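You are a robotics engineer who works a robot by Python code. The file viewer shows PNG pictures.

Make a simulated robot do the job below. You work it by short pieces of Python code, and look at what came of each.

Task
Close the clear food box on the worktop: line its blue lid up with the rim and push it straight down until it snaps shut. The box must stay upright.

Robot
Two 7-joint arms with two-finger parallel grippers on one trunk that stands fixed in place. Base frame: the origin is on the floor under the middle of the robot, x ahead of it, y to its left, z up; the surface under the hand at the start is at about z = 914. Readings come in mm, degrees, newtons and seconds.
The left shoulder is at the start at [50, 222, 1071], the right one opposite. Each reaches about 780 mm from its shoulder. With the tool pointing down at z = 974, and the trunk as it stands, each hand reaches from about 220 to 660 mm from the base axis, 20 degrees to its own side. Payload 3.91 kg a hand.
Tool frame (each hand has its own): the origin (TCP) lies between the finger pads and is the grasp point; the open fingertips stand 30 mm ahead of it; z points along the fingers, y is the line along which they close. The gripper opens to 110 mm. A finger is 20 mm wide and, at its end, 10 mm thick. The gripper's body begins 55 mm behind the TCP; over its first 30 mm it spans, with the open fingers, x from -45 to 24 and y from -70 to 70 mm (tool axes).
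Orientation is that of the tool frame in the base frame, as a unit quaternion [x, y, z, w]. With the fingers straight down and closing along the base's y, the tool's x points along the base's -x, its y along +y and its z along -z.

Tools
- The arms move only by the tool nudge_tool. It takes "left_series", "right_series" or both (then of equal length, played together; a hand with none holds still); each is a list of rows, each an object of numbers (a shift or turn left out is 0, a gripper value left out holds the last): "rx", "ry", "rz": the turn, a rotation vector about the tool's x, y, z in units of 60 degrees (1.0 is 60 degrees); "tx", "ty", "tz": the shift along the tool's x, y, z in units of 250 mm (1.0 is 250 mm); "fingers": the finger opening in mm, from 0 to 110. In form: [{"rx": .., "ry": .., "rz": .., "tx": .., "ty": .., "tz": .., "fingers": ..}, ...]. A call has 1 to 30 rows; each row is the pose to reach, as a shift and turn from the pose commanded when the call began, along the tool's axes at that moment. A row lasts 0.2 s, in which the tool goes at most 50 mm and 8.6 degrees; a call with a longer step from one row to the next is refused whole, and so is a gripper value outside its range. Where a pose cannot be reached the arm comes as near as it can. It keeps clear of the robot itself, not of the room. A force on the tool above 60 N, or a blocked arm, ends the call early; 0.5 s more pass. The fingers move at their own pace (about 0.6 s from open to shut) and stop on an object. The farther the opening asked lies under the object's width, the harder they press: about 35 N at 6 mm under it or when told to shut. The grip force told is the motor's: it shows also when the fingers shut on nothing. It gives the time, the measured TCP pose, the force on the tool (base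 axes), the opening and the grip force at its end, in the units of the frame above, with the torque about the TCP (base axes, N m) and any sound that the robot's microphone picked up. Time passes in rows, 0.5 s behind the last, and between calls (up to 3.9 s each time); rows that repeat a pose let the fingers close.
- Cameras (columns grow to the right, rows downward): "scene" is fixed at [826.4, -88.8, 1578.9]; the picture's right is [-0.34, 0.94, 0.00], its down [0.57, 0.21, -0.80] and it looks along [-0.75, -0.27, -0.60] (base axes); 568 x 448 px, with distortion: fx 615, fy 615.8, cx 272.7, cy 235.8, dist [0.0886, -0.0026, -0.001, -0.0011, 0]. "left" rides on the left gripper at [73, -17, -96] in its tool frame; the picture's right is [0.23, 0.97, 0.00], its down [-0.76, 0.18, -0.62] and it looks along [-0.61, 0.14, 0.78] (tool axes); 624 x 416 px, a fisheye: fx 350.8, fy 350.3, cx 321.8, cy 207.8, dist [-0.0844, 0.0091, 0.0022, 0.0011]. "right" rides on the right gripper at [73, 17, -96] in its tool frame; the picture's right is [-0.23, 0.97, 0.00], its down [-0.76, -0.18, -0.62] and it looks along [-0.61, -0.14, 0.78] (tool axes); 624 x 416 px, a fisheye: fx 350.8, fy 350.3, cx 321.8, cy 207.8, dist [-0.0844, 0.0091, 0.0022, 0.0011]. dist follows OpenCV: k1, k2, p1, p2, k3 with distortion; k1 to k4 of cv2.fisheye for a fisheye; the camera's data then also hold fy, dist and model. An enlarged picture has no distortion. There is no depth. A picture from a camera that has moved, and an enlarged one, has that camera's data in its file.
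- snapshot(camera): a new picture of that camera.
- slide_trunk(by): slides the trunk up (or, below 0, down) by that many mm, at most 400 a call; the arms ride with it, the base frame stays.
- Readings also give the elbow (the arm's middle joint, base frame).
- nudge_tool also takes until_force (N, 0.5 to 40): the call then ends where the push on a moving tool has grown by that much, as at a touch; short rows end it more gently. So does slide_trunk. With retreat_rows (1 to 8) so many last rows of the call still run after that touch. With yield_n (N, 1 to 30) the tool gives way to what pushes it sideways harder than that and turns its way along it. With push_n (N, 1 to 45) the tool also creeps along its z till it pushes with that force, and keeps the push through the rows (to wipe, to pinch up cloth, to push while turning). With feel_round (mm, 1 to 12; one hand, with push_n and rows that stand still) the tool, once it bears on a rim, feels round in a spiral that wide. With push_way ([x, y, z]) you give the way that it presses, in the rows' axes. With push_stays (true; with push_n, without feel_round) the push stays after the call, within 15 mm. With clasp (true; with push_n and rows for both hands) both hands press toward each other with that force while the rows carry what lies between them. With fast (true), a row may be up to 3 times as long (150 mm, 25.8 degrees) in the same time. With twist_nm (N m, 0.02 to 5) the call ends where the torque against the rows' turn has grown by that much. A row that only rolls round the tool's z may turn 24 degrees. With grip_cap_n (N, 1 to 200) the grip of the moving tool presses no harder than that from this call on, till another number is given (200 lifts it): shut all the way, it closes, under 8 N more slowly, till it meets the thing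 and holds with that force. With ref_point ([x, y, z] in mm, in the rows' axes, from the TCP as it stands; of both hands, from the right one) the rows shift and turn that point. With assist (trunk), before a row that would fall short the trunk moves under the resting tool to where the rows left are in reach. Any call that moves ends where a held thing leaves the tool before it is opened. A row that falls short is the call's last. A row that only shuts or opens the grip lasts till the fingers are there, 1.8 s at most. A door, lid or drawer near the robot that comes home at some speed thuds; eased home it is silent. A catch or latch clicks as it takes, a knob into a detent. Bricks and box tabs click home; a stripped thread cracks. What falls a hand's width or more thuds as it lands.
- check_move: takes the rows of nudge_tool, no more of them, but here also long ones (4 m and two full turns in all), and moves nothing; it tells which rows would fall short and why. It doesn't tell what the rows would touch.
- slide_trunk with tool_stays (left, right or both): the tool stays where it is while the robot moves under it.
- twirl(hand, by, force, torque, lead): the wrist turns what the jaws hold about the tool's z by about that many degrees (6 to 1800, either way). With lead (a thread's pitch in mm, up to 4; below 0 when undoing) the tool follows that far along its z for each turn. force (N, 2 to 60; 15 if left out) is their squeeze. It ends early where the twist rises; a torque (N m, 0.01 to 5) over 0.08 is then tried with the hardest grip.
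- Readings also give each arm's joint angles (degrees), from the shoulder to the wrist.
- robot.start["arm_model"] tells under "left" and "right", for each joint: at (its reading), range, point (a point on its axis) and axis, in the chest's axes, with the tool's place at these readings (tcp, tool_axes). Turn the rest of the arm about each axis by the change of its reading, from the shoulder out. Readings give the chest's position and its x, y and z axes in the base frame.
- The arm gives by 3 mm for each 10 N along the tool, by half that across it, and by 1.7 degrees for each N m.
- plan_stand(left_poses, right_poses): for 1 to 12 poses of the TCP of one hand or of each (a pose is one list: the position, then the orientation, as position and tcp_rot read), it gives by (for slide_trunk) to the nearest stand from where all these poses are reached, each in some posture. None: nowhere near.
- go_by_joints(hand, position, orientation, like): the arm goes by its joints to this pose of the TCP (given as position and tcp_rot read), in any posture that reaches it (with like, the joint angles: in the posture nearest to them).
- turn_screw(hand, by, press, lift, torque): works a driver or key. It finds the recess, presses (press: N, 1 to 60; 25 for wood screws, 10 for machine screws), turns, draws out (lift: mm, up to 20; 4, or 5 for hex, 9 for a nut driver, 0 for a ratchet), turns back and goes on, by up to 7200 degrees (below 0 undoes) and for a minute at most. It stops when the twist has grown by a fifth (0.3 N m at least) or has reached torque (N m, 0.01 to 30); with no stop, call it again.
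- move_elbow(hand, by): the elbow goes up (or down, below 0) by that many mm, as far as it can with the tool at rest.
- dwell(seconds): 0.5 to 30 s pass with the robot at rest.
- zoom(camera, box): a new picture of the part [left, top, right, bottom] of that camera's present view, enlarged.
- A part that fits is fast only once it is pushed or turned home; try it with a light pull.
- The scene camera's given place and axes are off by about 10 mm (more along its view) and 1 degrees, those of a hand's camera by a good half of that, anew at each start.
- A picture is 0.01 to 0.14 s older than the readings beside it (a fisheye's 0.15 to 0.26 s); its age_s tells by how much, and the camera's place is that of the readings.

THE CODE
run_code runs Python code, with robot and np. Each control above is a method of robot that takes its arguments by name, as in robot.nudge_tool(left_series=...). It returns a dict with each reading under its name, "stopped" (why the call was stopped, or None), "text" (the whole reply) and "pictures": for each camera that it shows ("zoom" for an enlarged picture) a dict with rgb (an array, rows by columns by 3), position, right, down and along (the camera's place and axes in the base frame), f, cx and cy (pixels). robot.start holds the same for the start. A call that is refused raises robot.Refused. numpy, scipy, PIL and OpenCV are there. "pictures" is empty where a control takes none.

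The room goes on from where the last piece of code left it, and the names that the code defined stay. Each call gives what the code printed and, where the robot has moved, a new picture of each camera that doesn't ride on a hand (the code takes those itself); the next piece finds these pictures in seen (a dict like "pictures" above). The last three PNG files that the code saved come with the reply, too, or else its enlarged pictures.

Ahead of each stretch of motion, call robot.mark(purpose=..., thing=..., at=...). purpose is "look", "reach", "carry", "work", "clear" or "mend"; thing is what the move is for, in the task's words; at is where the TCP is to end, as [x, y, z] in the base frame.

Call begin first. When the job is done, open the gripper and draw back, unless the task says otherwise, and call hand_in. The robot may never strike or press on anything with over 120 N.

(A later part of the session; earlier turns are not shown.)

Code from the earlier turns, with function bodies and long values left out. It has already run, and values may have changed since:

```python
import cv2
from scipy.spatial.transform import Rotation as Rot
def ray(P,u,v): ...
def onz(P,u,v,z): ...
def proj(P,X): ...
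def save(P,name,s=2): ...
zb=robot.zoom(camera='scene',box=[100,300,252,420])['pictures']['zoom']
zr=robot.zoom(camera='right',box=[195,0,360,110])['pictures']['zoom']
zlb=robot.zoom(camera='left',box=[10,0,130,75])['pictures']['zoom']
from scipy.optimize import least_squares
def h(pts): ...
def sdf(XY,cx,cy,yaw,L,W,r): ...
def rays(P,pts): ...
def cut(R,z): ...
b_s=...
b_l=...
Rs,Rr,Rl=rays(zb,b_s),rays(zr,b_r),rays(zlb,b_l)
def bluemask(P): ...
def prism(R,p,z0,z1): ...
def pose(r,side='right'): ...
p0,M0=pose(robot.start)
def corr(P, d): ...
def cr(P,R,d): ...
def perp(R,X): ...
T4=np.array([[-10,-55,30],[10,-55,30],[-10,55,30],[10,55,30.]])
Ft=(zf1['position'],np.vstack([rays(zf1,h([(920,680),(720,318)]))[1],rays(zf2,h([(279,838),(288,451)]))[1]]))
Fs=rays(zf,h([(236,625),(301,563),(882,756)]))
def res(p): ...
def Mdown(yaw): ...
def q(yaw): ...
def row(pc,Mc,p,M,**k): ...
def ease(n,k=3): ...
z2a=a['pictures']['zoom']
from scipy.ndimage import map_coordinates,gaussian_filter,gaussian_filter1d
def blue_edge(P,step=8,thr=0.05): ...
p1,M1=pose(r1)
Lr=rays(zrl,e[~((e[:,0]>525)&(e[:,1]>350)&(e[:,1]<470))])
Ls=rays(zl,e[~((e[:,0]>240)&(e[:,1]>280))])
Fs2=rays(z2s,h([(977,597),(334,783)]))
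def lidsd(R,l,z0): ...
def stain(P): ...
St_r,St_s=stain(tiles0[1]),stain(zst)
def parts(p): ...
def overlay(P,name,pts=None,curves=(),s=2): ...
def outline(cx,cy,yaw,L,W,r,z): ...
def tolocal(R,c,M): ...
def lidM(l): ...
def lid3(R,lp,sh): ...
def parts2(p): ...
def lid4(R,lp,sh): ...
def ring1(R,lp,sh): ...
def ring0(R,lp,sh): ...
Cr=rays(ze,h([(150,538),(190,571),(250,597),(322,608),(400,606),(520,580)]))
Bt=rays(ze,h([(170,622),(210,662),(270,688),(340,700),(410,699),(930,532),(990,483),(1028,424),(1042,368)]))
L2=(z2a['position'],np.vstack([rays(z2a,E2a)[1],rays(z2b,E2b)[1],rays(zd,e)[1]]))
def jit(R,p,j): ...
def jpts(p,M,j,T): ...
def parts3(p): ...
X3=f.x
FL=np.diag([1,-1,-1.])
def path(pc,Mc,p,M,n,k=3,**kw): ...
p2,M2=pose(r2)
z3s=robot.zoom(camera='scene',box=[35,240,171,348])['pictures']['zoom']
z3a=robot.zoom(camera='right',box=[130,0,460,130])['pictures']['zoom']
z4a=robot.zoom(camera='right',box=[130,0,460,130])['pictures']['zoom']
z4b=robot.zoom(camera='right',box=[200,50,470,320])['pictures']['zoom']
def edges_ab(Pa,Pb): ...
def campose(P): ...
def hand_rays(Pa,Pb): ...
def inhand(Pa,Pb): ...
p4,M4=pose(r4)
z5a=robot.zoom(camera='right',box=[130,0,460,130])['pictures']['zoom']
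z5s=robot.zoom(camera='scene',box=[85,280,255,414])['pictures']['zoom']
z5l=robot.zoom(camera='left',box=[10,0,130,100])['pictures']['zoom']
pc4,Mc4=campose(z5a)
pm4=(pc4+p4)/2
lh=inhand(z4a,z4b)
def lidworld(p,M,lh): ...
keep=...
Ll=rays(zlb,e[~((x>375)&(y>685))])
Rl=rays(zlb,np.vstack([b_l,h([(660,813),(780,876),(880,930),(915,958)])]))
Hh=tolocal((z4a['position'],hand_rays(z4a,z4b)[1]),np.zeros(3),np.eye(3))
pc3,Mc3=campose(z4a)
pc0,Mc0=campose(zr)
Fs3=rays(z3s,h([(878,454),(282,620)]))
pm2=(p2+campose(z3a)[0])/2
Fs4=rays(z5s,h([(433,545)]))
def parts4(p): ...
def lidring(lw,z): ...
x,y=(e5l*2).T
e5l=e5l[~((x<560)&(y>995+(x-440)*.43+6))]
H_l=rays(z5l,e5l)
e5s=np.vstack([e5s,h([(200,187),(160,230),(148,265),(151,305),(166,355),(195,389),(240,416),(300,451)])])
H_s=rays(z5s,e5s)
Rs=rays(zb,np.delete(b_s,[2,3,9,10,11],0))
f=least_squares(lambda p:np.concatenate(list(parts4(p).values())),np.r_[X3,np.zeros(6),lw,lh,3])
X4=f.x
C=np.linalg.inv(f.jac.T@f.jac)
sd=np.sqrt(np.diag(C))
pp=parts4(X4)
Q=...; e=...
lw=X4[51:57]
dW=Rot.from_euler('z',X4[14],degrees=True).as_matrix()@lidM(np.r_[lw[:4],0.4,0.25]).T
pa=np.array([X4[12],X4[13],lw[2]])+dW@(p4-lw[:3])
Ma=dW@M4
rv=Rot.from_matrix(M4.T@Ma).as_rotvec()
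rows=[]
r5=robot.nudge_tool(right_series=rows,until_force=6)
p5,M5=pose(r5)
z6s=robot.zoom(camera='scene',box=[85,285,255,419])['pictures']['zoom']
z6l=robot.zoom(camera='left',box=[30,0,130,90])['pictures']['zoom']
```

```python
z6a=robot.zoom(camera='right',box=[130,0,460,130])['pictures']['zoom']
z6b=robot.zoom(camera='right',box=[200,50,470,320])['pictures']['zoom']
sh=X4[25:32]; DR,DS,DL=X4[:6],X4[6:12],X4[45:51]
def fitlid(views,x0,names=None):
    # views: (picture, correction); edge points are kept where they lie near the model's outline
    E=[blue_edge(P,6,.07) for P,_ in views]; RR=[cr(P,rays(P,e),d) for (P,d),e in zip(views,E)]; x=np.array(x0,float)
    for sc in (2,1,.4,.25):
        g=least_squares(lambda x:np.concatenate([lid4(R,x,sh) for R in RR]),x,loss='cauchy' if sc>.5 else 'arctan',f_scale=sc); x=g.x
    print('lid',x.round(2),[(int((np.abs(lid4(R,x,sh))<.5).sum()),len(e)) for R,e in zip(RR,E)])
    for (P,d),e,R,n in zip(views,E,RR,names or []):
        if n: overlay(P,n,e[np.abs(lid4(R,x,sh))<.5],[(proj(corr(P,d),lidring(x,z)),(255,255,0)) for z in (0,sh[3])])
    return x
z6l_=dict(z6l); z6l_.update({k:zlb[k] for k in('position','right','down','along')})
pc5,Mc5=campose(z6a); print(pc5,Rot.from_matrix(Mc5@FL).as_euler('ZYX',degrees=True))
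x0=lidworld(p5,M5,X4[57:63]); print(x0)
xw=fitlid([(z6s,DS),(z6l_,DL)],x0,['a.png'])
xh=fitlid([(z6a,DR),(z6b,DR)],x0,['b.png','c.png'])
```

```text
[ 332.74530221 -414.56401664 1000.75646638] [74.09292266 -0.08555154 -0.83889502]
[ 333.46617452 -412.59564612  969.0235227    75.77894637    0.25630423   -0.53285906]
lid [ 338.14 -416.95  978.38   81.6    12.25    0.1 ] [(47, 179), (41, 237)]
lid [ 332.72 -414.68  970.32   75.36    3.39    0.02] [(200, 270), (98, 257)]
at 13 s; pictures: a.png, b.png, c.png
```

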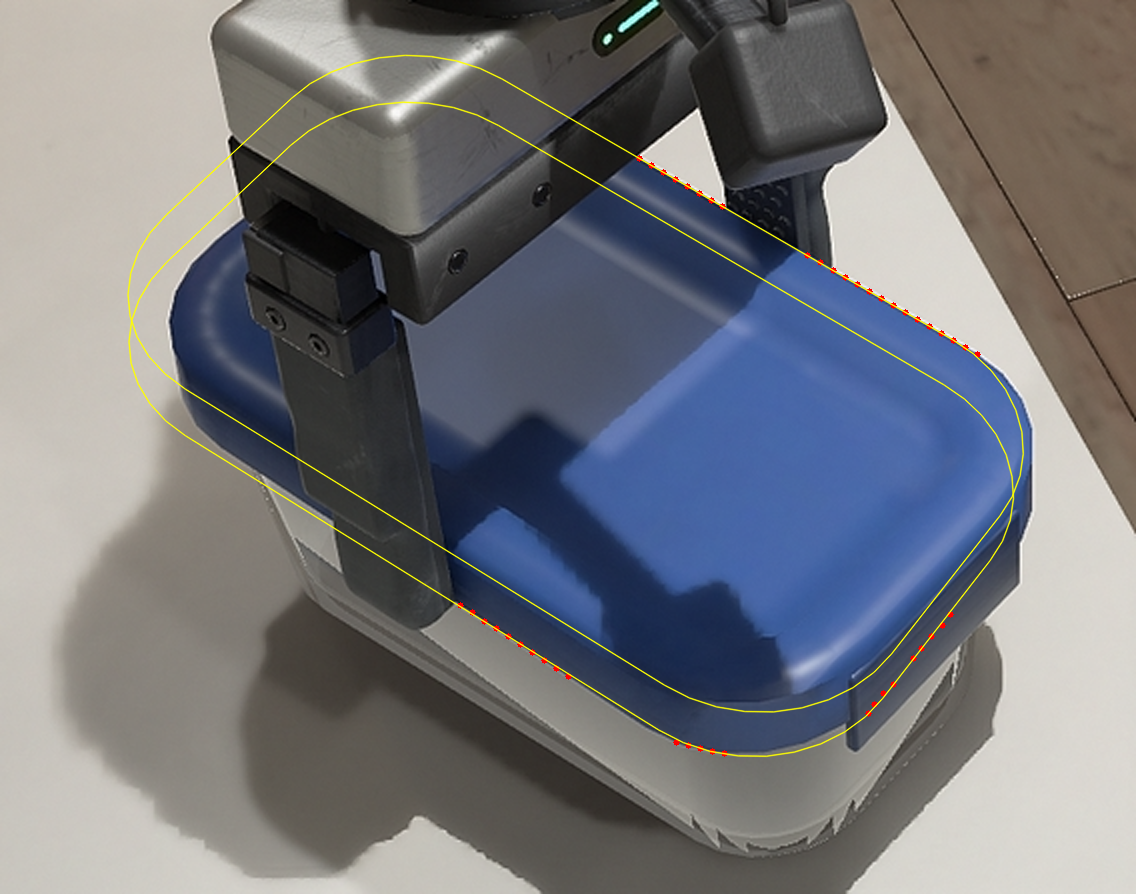

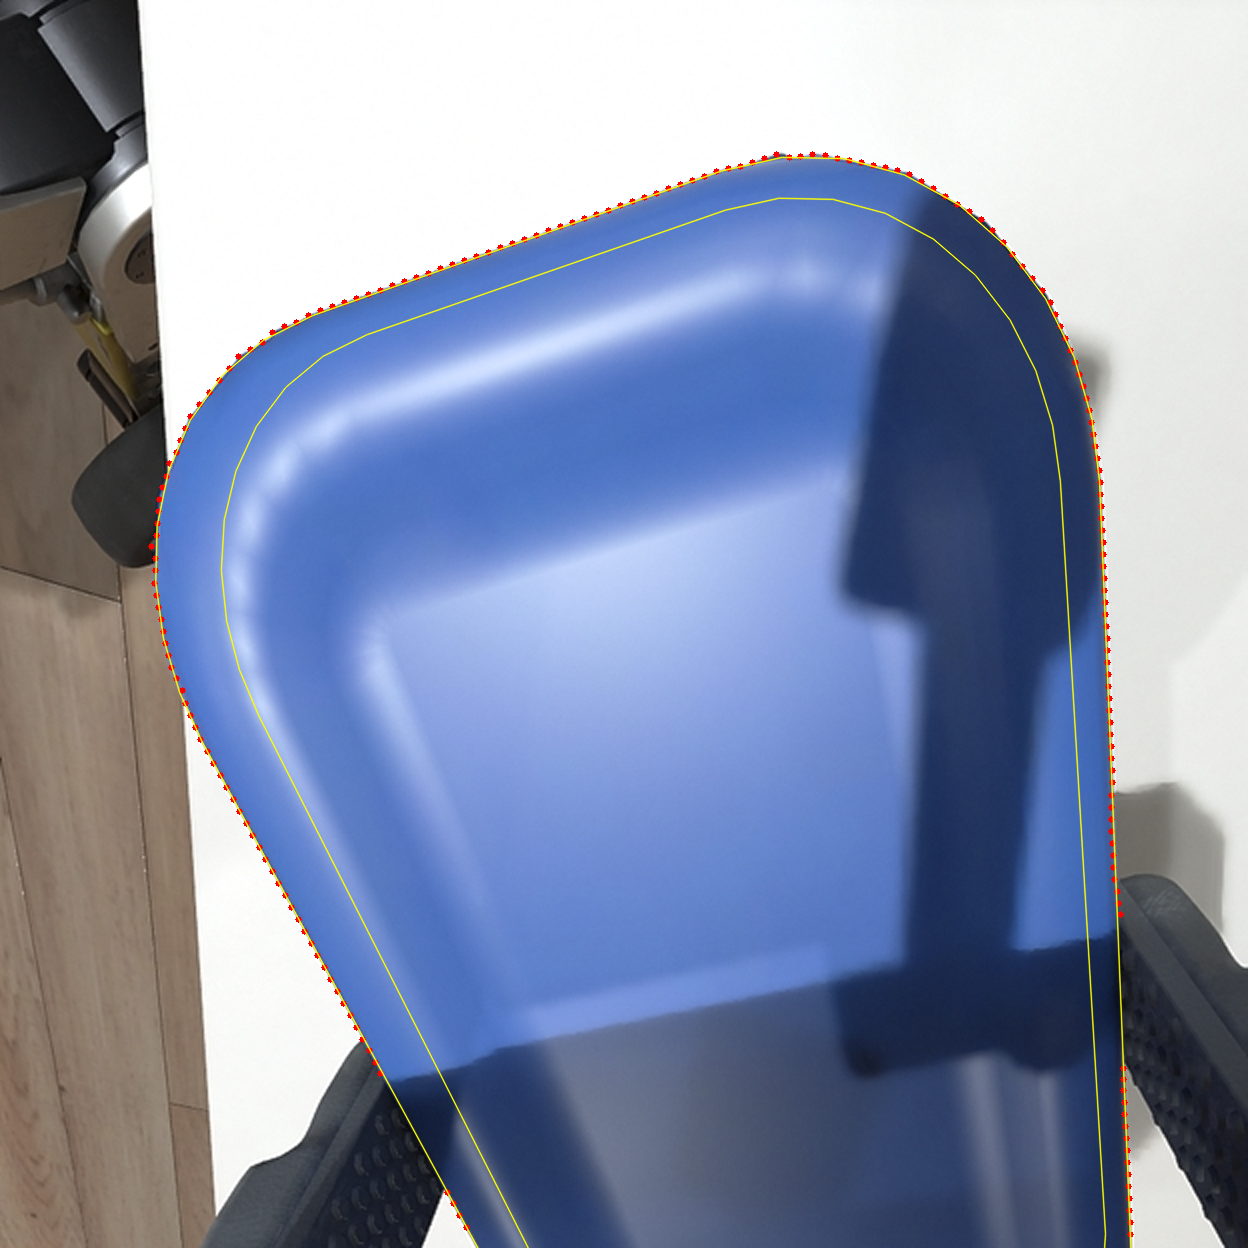

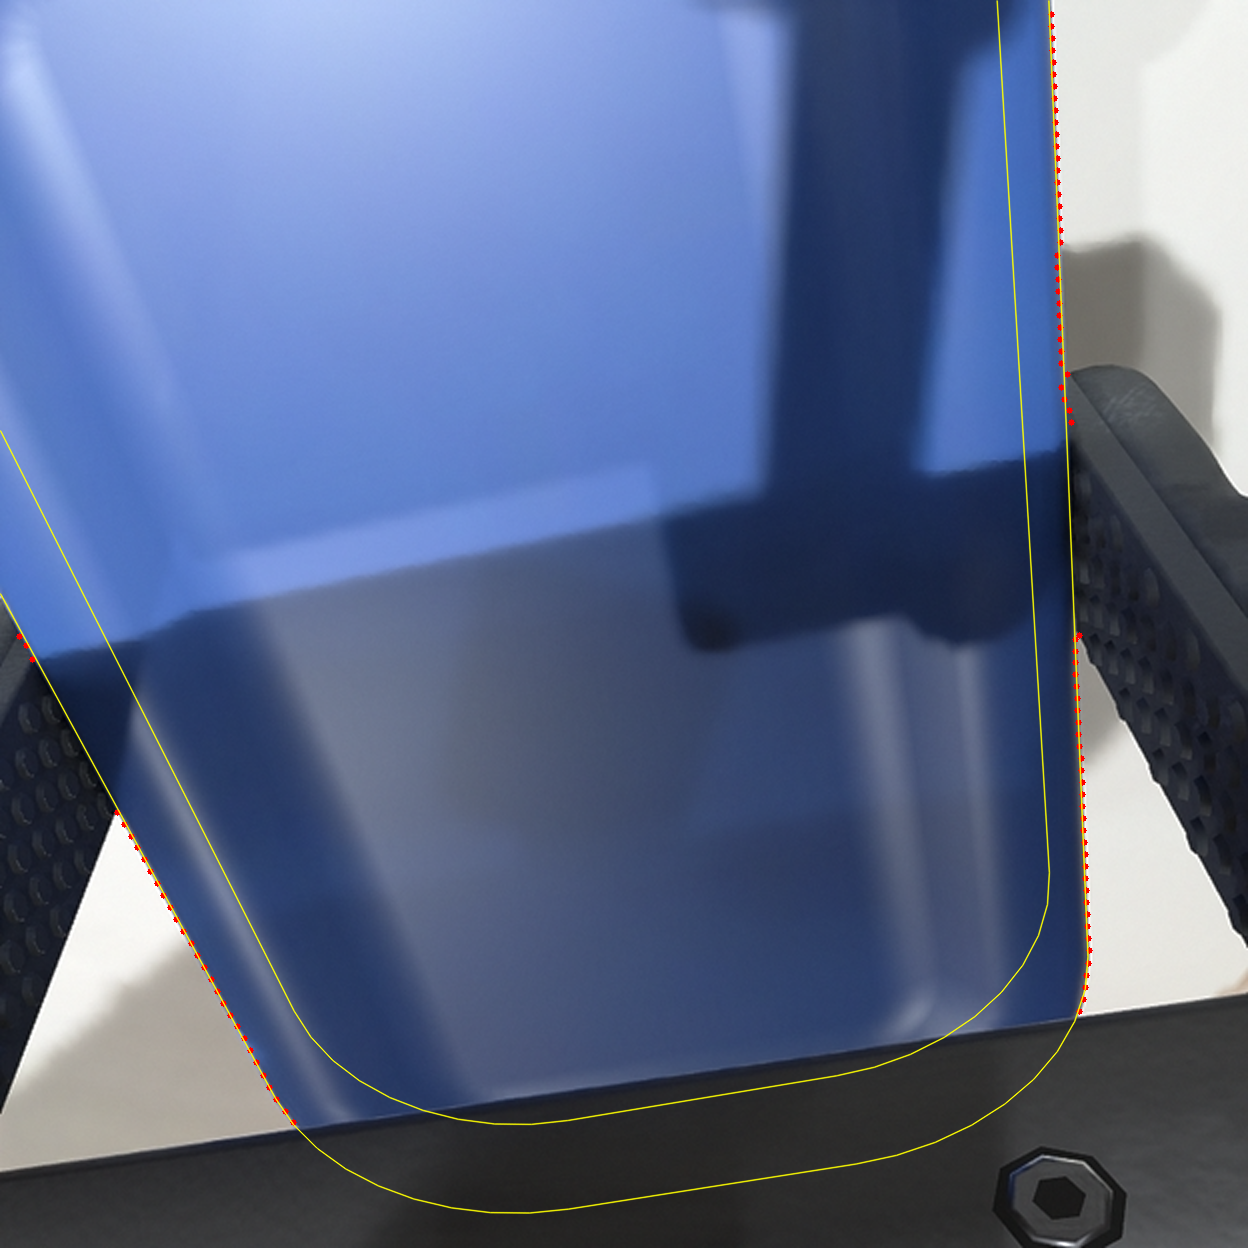

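```python
zb2=robot.zoom(camera='scene',box=[100,300,252,420])['pictures']['zoom']
g0=cv2.cvtColor(zb['rgb'],cv2.COLOR_RGB2GRAY).astype(float);g1=cv2.cvtColor(zb2['rgb'],cv2.COLOR_RGB2GRAY).astype(float)
hp=lambda g:np.clip(128+4*(g-gaussian_filter(g,4)),0,255).astype(np.uint8)
save(np.dstack([hp(g0),hp(g1),hp(g1)])[170:440,60:520],'a.png',3)
zlb2=robot.zoom(camera='left',box=[10,0,130,75])['pictures']['zoom']
g0=cv2.cvtColor(zlb['rgb'],cv2.COLOR_RGB2GRAY).astype(float);g1=cv2.cvtColor(zlb2['rgb'],cv2.COLOR_RGB2GRAY).astype(float)
save(np.dstack([hp(g0),hp(g1),hp(g1)])[430:610,390:540],'b.png',6)
zz=robot.zoom(camera='scene',box=[92,312,176,378])['pictures']['zoom']; save(np.clip((zz['rgb']/255.)**.7*255,0,255).astype(np.uint8),'c.png')
```

```text
at 13 s; pictures: a.png, b.png, c.png
```

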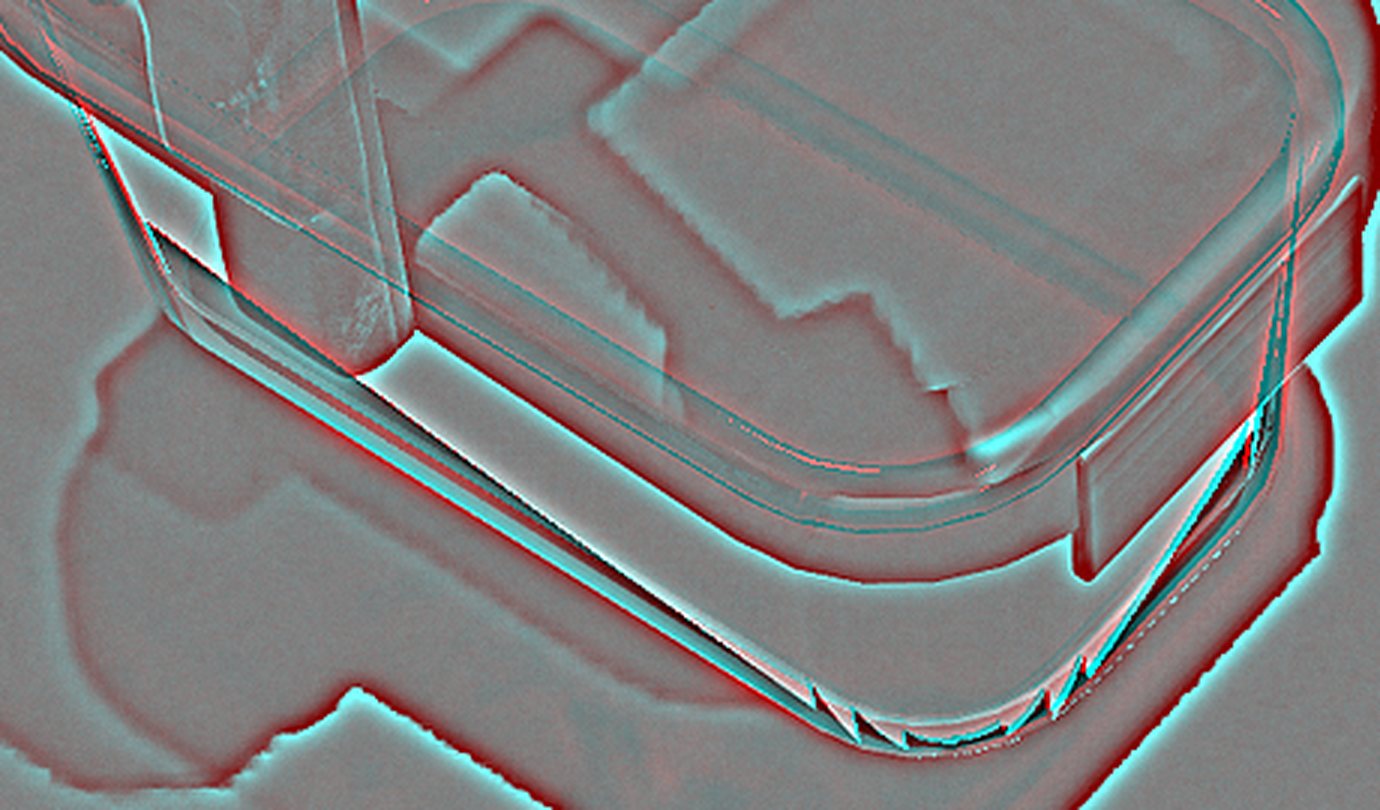

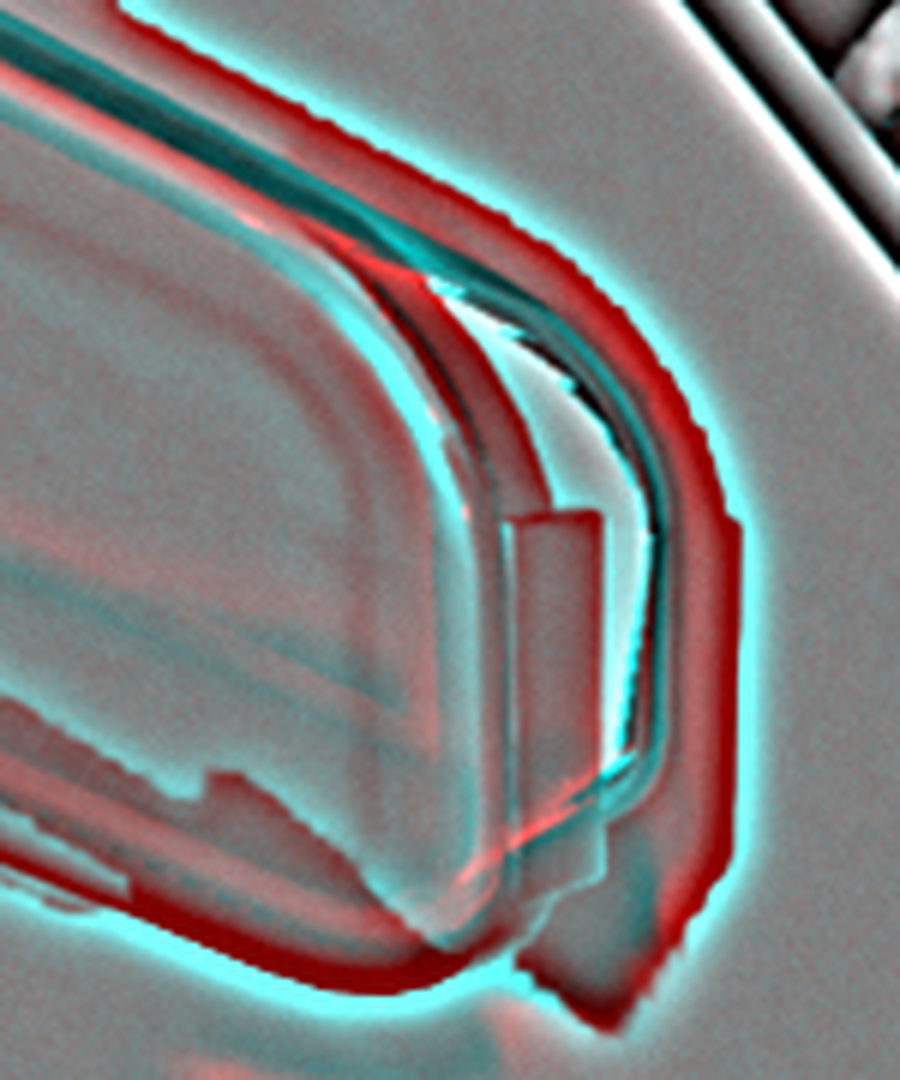

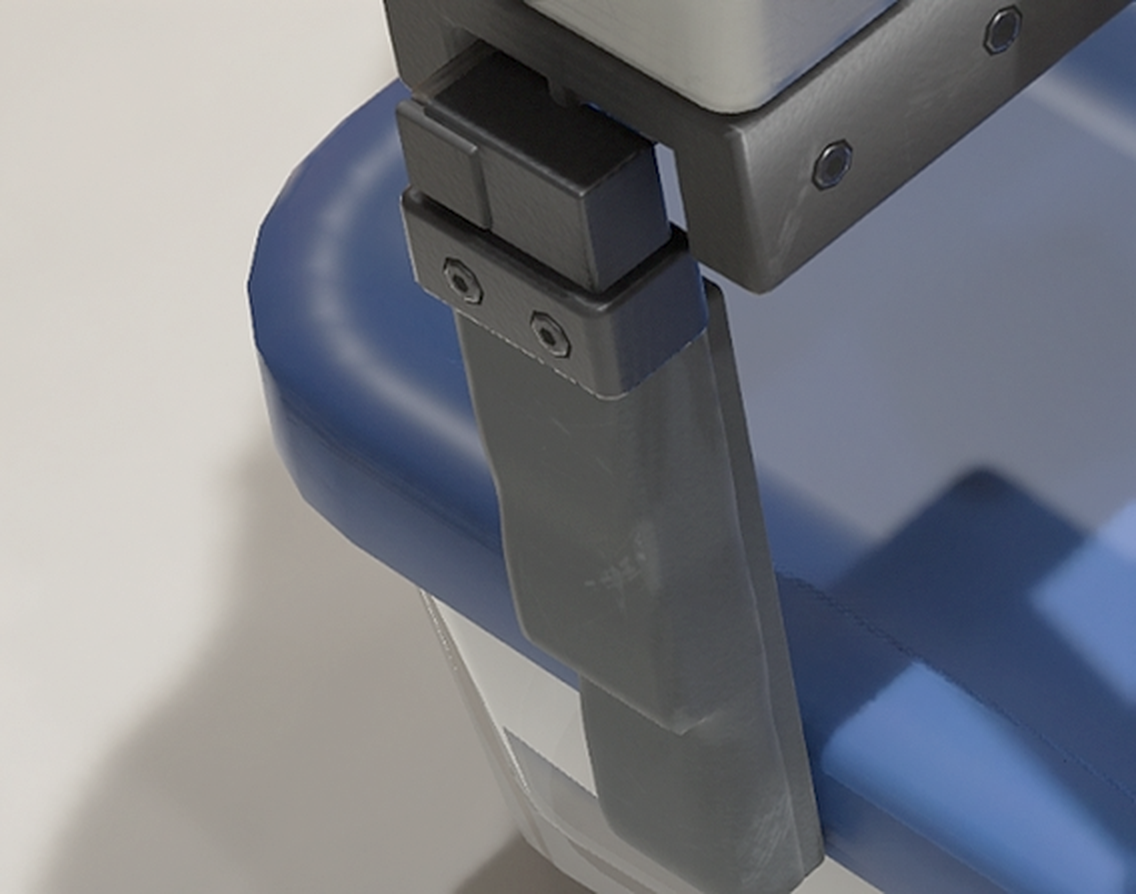

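```python
def near_edges(P,d,x,tol,step=6):
    e=blue_edge(P,step,.07); R=cr(P,rays(P,e),d); k=np.abs(lid4(R,x,sh))<tol
    Q=tolocal(R,x[:3],lidM(x)); 
    for z in (0,sh[3]):
        c=cut(Q,z); k&=~((c[:,0]>78)&(np.abs(c[:,1])<29))&~(np.abs(c[:,0])<18)
    return e[k]
def fit2(views,x0,extra=(),prior=None):
    x=np.array(x0,float)
    for tol in (3,1,.7):
        E=[near_edges(P,d,x,tol) for P,d in views]; RR=[cr(P,rays(P,e),d) for (P,d),e in zip(views,E)]+list(extra)
        g=least_squares(lambda x:np.concatenate([lid4(R,x,sh)/.3 for R in RR]+([prior(x)] if prior else [])),x,loss='soft_l1'); x=g.x
    c,s=np.cos(np.radians(X4[14])),np.sin(np.radians(X4[14])); d=x[:2]-X4[12:14]
    print('lid',x.round(2),'off along/across',np.round([d@[c,s],d@[-s,c]],2),[len(e) for e in E],np.sqrt(np.mean(g.fun**2)).round(2),np.sqrt(np.diag(np.linalg.inv(g.jac.T@g.jac))).round(2))
    return x,E
ex=cr(zz,rays(zz,h([(395,82),(335,127),(290,178),(260,230),(247,283),(255,340),(274,445),(302,498),(352,545),(420,589),(560,670)])),DS)
xw,E=fit2([(z6s,DS),(z6l_,DL)],xh,[ex])
fit2([(z6s,DS)],xh,[ex]);
fit2([(z6s,DS),(z6l_,DL)],xh,[ex],prior=lambda x:(x[3:]-xh[3:])/.1);
for (P,d),e,n in zip([(z6s,DS),(z6l_,DL)],E,['a.png','b.png']):
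    Q=corr(P,d); overlay(P,n,e,[(proj(Q,lidring(xw,0)),(255,255,0)),(proj(Q,outline(*X4[12:19])),(0,255,0))])
```

```text
lid [ 333.17 -414.58  969.93   75.5     3.58    0.38] off along/across [ 0.77 -0.25] [53, 65] 0.69 [0.05 0.08 0.08 0.06 0.08 0.1 ]
lid [ 332.85 -414.73  969.52   75.36    3.44    0.41] off along/across [0.55 0.03] [53] 0.44 [0.68 0.47 0.81 0.16 0.2  0.22]
lid [ 333.18 -414.55  969.89   75.46    3.52    0.26] off along/across [ 0.8  -0.25] [53, 65] 0.73 [0.05 0.08 0.08 0.06 0.08 0.1 ]
at 13 s; pictures: a.png, b.png
```

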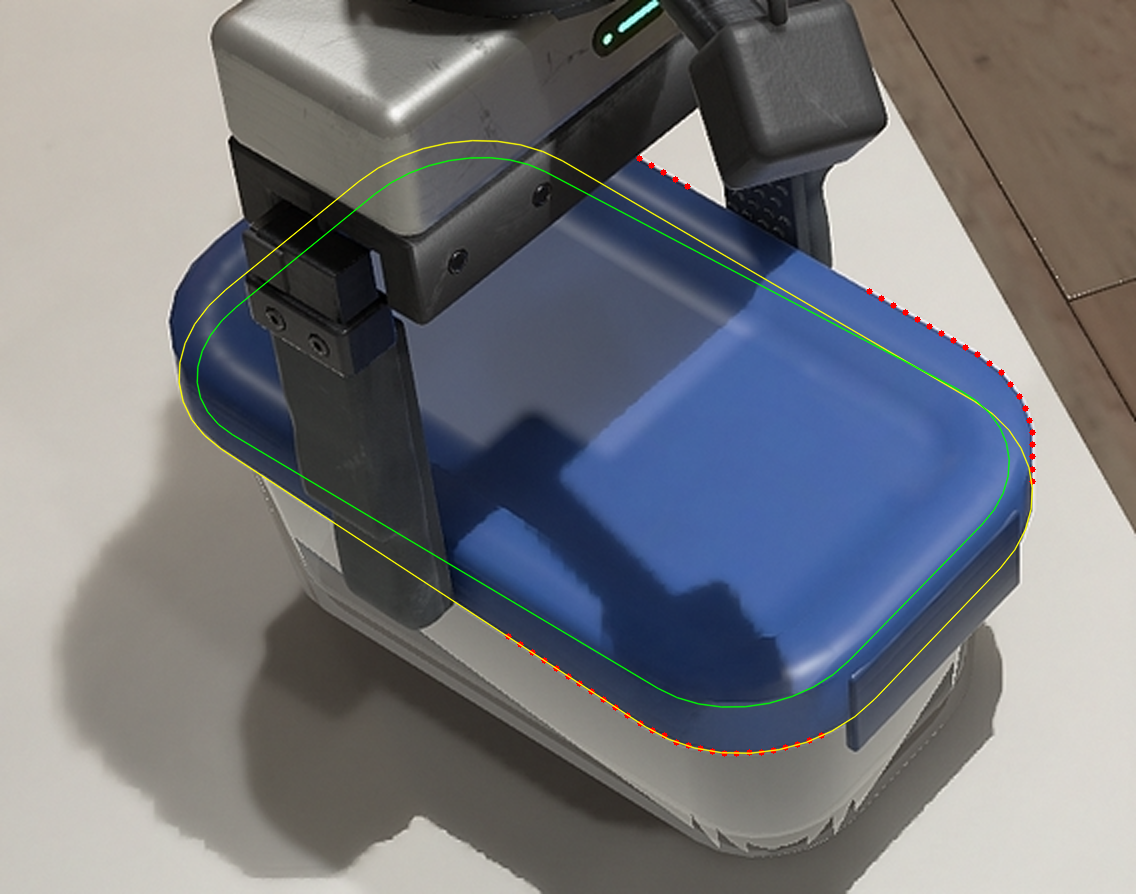

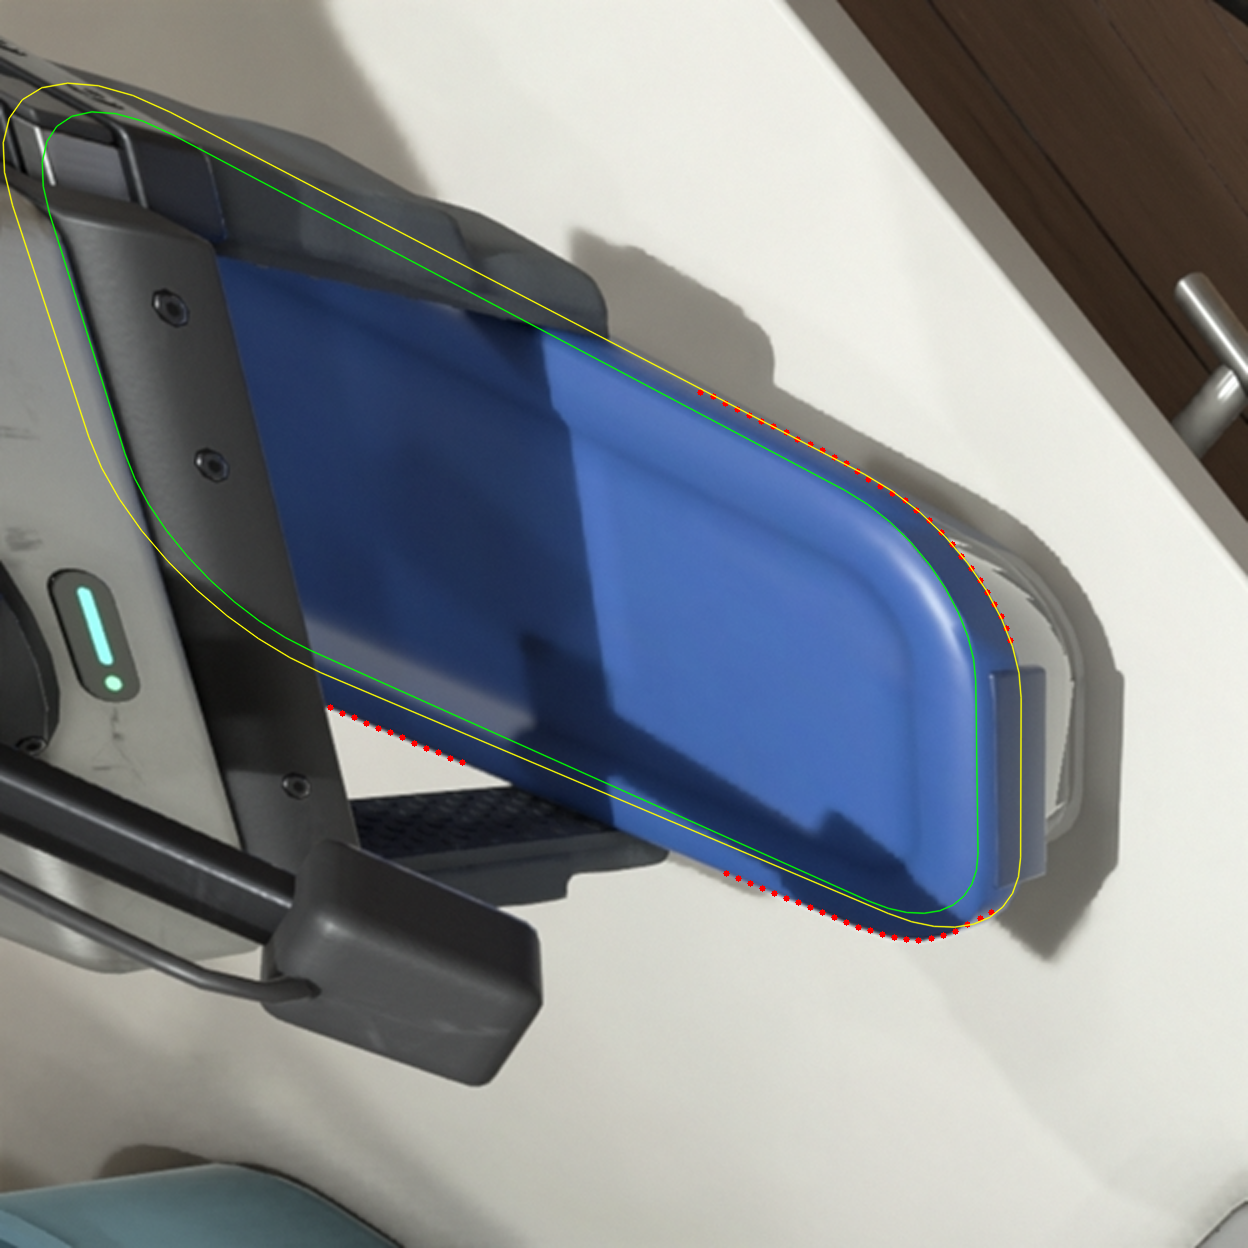

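```python
ax=np.array([np.cos(np.radians(X4[14])),np.sin(np.radians(X4[14])),0]); ay=np.cross([0,0,1],ax)
piv=xw[:3]+lidM(xw)@[82,0,6]; rows=[]
for s,a,d in [(1.2,0,0),(2.2,0,0),(2.2,.6,0),(2.2,1.3,0),(2.2,2.0,0),(2.1,2.8,0),(1.9,3.5,0.5),(1.7,3.5,2),(1.7,3.5,3.5),(1.7,3.5,5),(1.7,3.5,6.5),(1.7,3.5,8),(1.7,3.5,9.5),(1.7,3.5,11)]:
    W=Rot.from_rotvec(-np.radians(a)*ay).as_matrix(); p=piv+W@(p5-piv)-s*ax-[0,0,d]; rows.append(row(p5,M5,p,W@M5))
robot.mark(purpose='carry',thing='blue lid',at=(p+[0,0,6]).tolist())
r6=robot.nudge_tool(right_series=rows,until_force=5); print(r6['text'])
p6,M6=pose(r6)
def look():
    s=robot.zoom(camera='scene',box=[85,285,255,419])['pictures']['zoom']
    l=dict(robot.zoom(camera='left',box=[30,0,130,90])['pictures']['zoom']); l.update({k:zlb[k] for k in('position','right','down','along')})
    a=robot.zoom(camera='right',box=[130,0,460,130])['pictures']['zoom']; b=robot.zoom(camera='right',box=[200,50,470,320])['pictures']['zoom']
    return s,l,a,b
V6=look()
xh6=fitlid([(V6[2],DR),(V6[3],DR)],lidworld(p6,M6,np.r_[X4[57:61],3.5,0.5]))
xw6,E=fit2([(V6[0],DS),(V6[1],DL)],xh6,prior=lambda x:(x[3:]-xh6[3:])/.15)
save(V6[0],'a.png');save(V6[1],'b.png')
```

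```text
t: 15.6
left_position: [336.2, -58.6, 1259.6]
left_tcp_rot: [0.0, 1.0, -0.001, 0.0]
left_wrist_force: [-0.1, 0.3, 0.9]
left_torque: [0.02, 0.04, 0.0]
left_width: 110.0
left_grip_force: 0.2
left_joint angles: [146.1, -7.4, -96.8, 47.5, -36.8, 115.3, -115.7]
left_elbow: [213.7, 166.0, 1308.6]
right_position: [333.4, -417.5, 995.0]
right_tcp_rot: [0.797, 0.603, 0.029, -0.014]
right_wrist_force: [0.1, -1.0, 0.9]
right_torque: [0.01, -0.01, 0.01]
right_width: 97.2
right_grip_force: 34.7
right_joint angles: [8.6, 124.1, -11.1, 111.4, -55.4, 75.4, -63.0]
right_elbow: [48.1, -471.1, 1232.7]
right joints allow a turn about the tool's z of: [250.0, -120.0]
trunk travel left (down, up): [-313.0, 170.0]
chest position: [-1.0, 0.4, 1069.7]
chest axes: [[1.0, 0.0, 0.0], [0.0, 1.0, 0.0], [0.0, 0.0, 1.0]]
stopped in row 11 (right hand): the force on the tool changed by as much as was asked; the commanded pose now lies on the row's line, as far along as the tool got
lid [ 330.55 -417.5   964.74   75.53   -0.24   -0.41] [(201, 270), (98, 259)]
lid [ 332.2  -416.71  965.     75.54    0.09    0.27] off along/across [-1.54  0.16] [55, 65] 0.66 [0.05 0.1  0.07 0.06 0.09 0.1 ]
at 16 s; pictures: scene, a.png, b.png
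```

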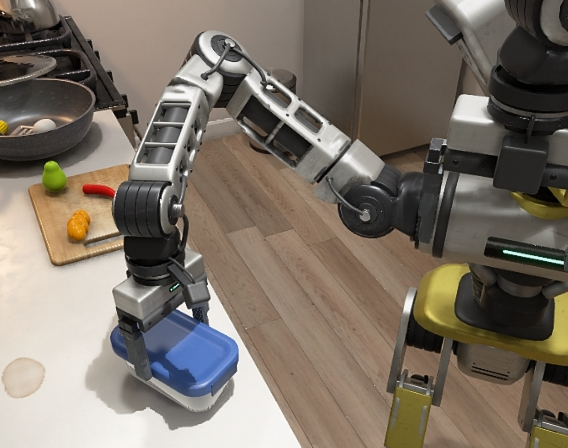

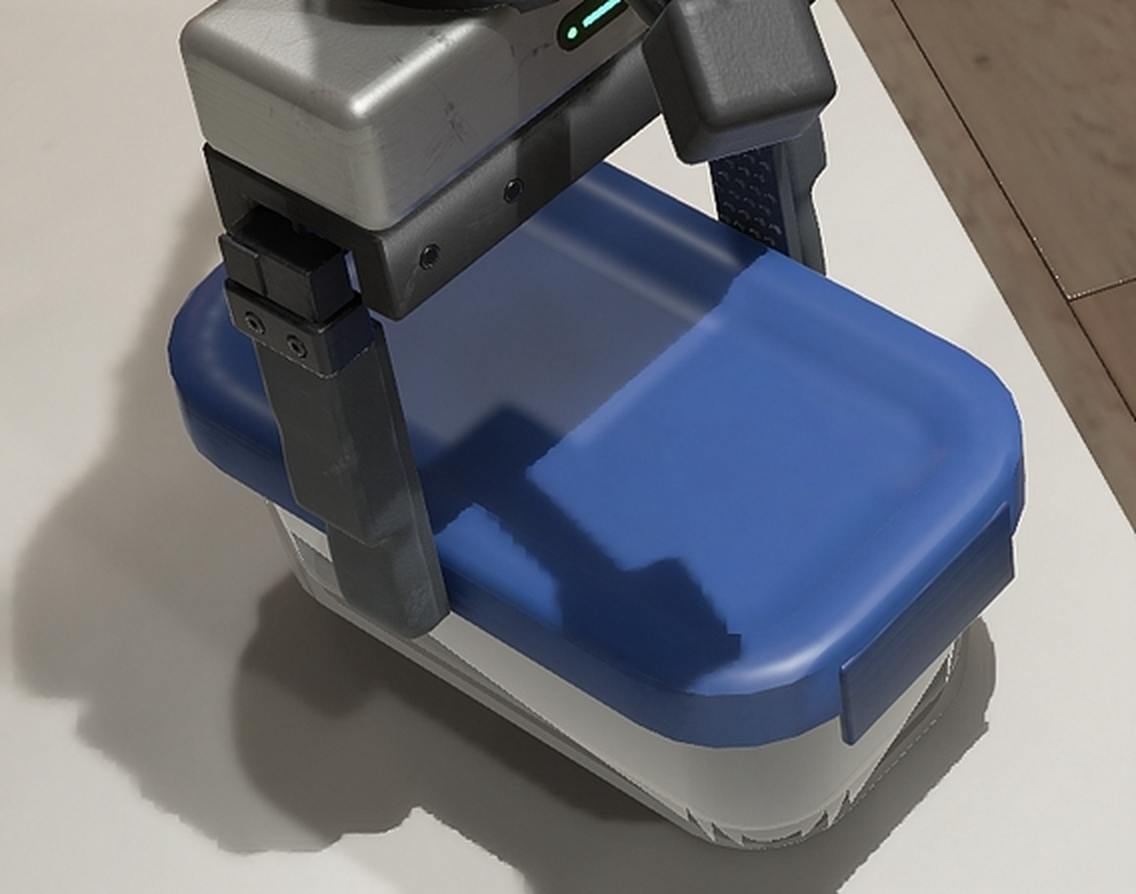

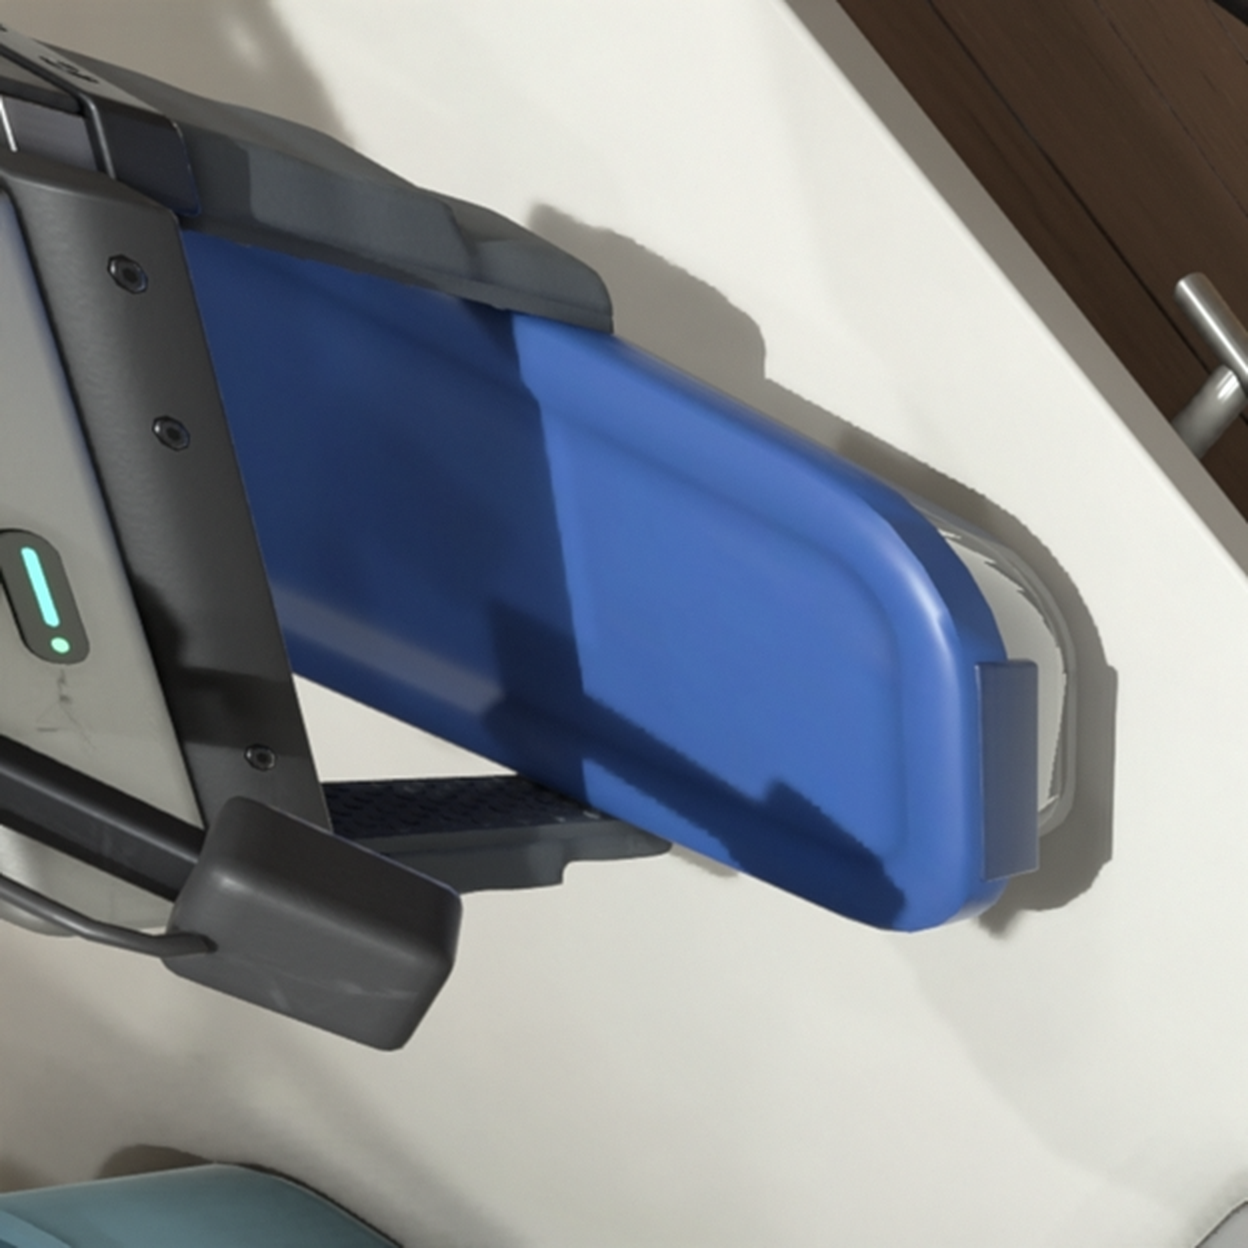

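```python
robot.mark(purpose='work',thing='blue lid',at=(p6-[0,0,3]).tolist())
r7=robot.nudge_tool(right_series=[dict(tz=0)]*6,push_n=38,push_way=(M6.T@[0,0,-1.]).tolist()); print(r7['text'])
p7,M7=pose(r7)
V7=look()
xh7=fitlid([(V7[2],DR),(V7[3],DR)],xw6-[0,0,2,0,0,0])
xw7,E=fit2([(V7[0],DS),(V7[1],DL)],xh7,prior=lambda x:(x[3:]-xh7[3:])/.3)
save(V7[0],'a.png');save(V7[1],'b.png')
```

```text
t: 16.9
left_position: [335.9, -58.2, 1259.5]
left_tcp_rot: [0.0, 1.0, -0.002, 0.001]
left_wrist_force: [0.9, -0.3, 0.3]
left_mean force: [0.02, -0.2, 0.0]
left_torque: [0.03, 0.01, -0.03]
left_width: 110.0
left_grip_force: 0.0
left_joint angles: [146.0, -7.4, -96.8, 47.7, -36.8, 115.1, -115.6]
left_elbow: [216.7, 161.8, 1312.0]
right_position: [331.4, -417.5, 991.8]
right_tcp_rot: [0.795, 0.606, 0.028, -0.014]
right_wrist_force: [-4.1, -1.6, 36.0]
right_mean force: [-2.68, -1.65, 24.91]
right_torque: [0.07, 0.27, 0.17]
right_width: 97.2
right_grip_force: 34.3
right_joint angles: [7.8, 123.5, -10.9, 111.0, -55.9, 75.3, -63.4]
right_elbow: [49.1, -474.1, 1231.4]
right joints allow a turn about the tool's z of: [250.0, -120.0]
trunk travel left (down, up): [-313.0, 170.0]
chest position: [-1.4, 1.7, 1070.8]
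chest axes: [[1.0, 0.0, 0.0024], [0.0, 1.0, -0.0022], [-0.0024, 0.0022, 1.0]]
heard: snap
lid [ 332.27 -416.35  963.07   75.56   -0.23   -0.23] [(203, 270), (102, 262)]
lid [ 332.87 -416.43  964.69   75.47   -0.15    0.44] off along/across [-1.09 -0.42] [55, 63] 0.96 [0.06 0.12 0.08 0.08 0.1  0.12]
at 17 s; pictures: scene, a.png, b.png
```

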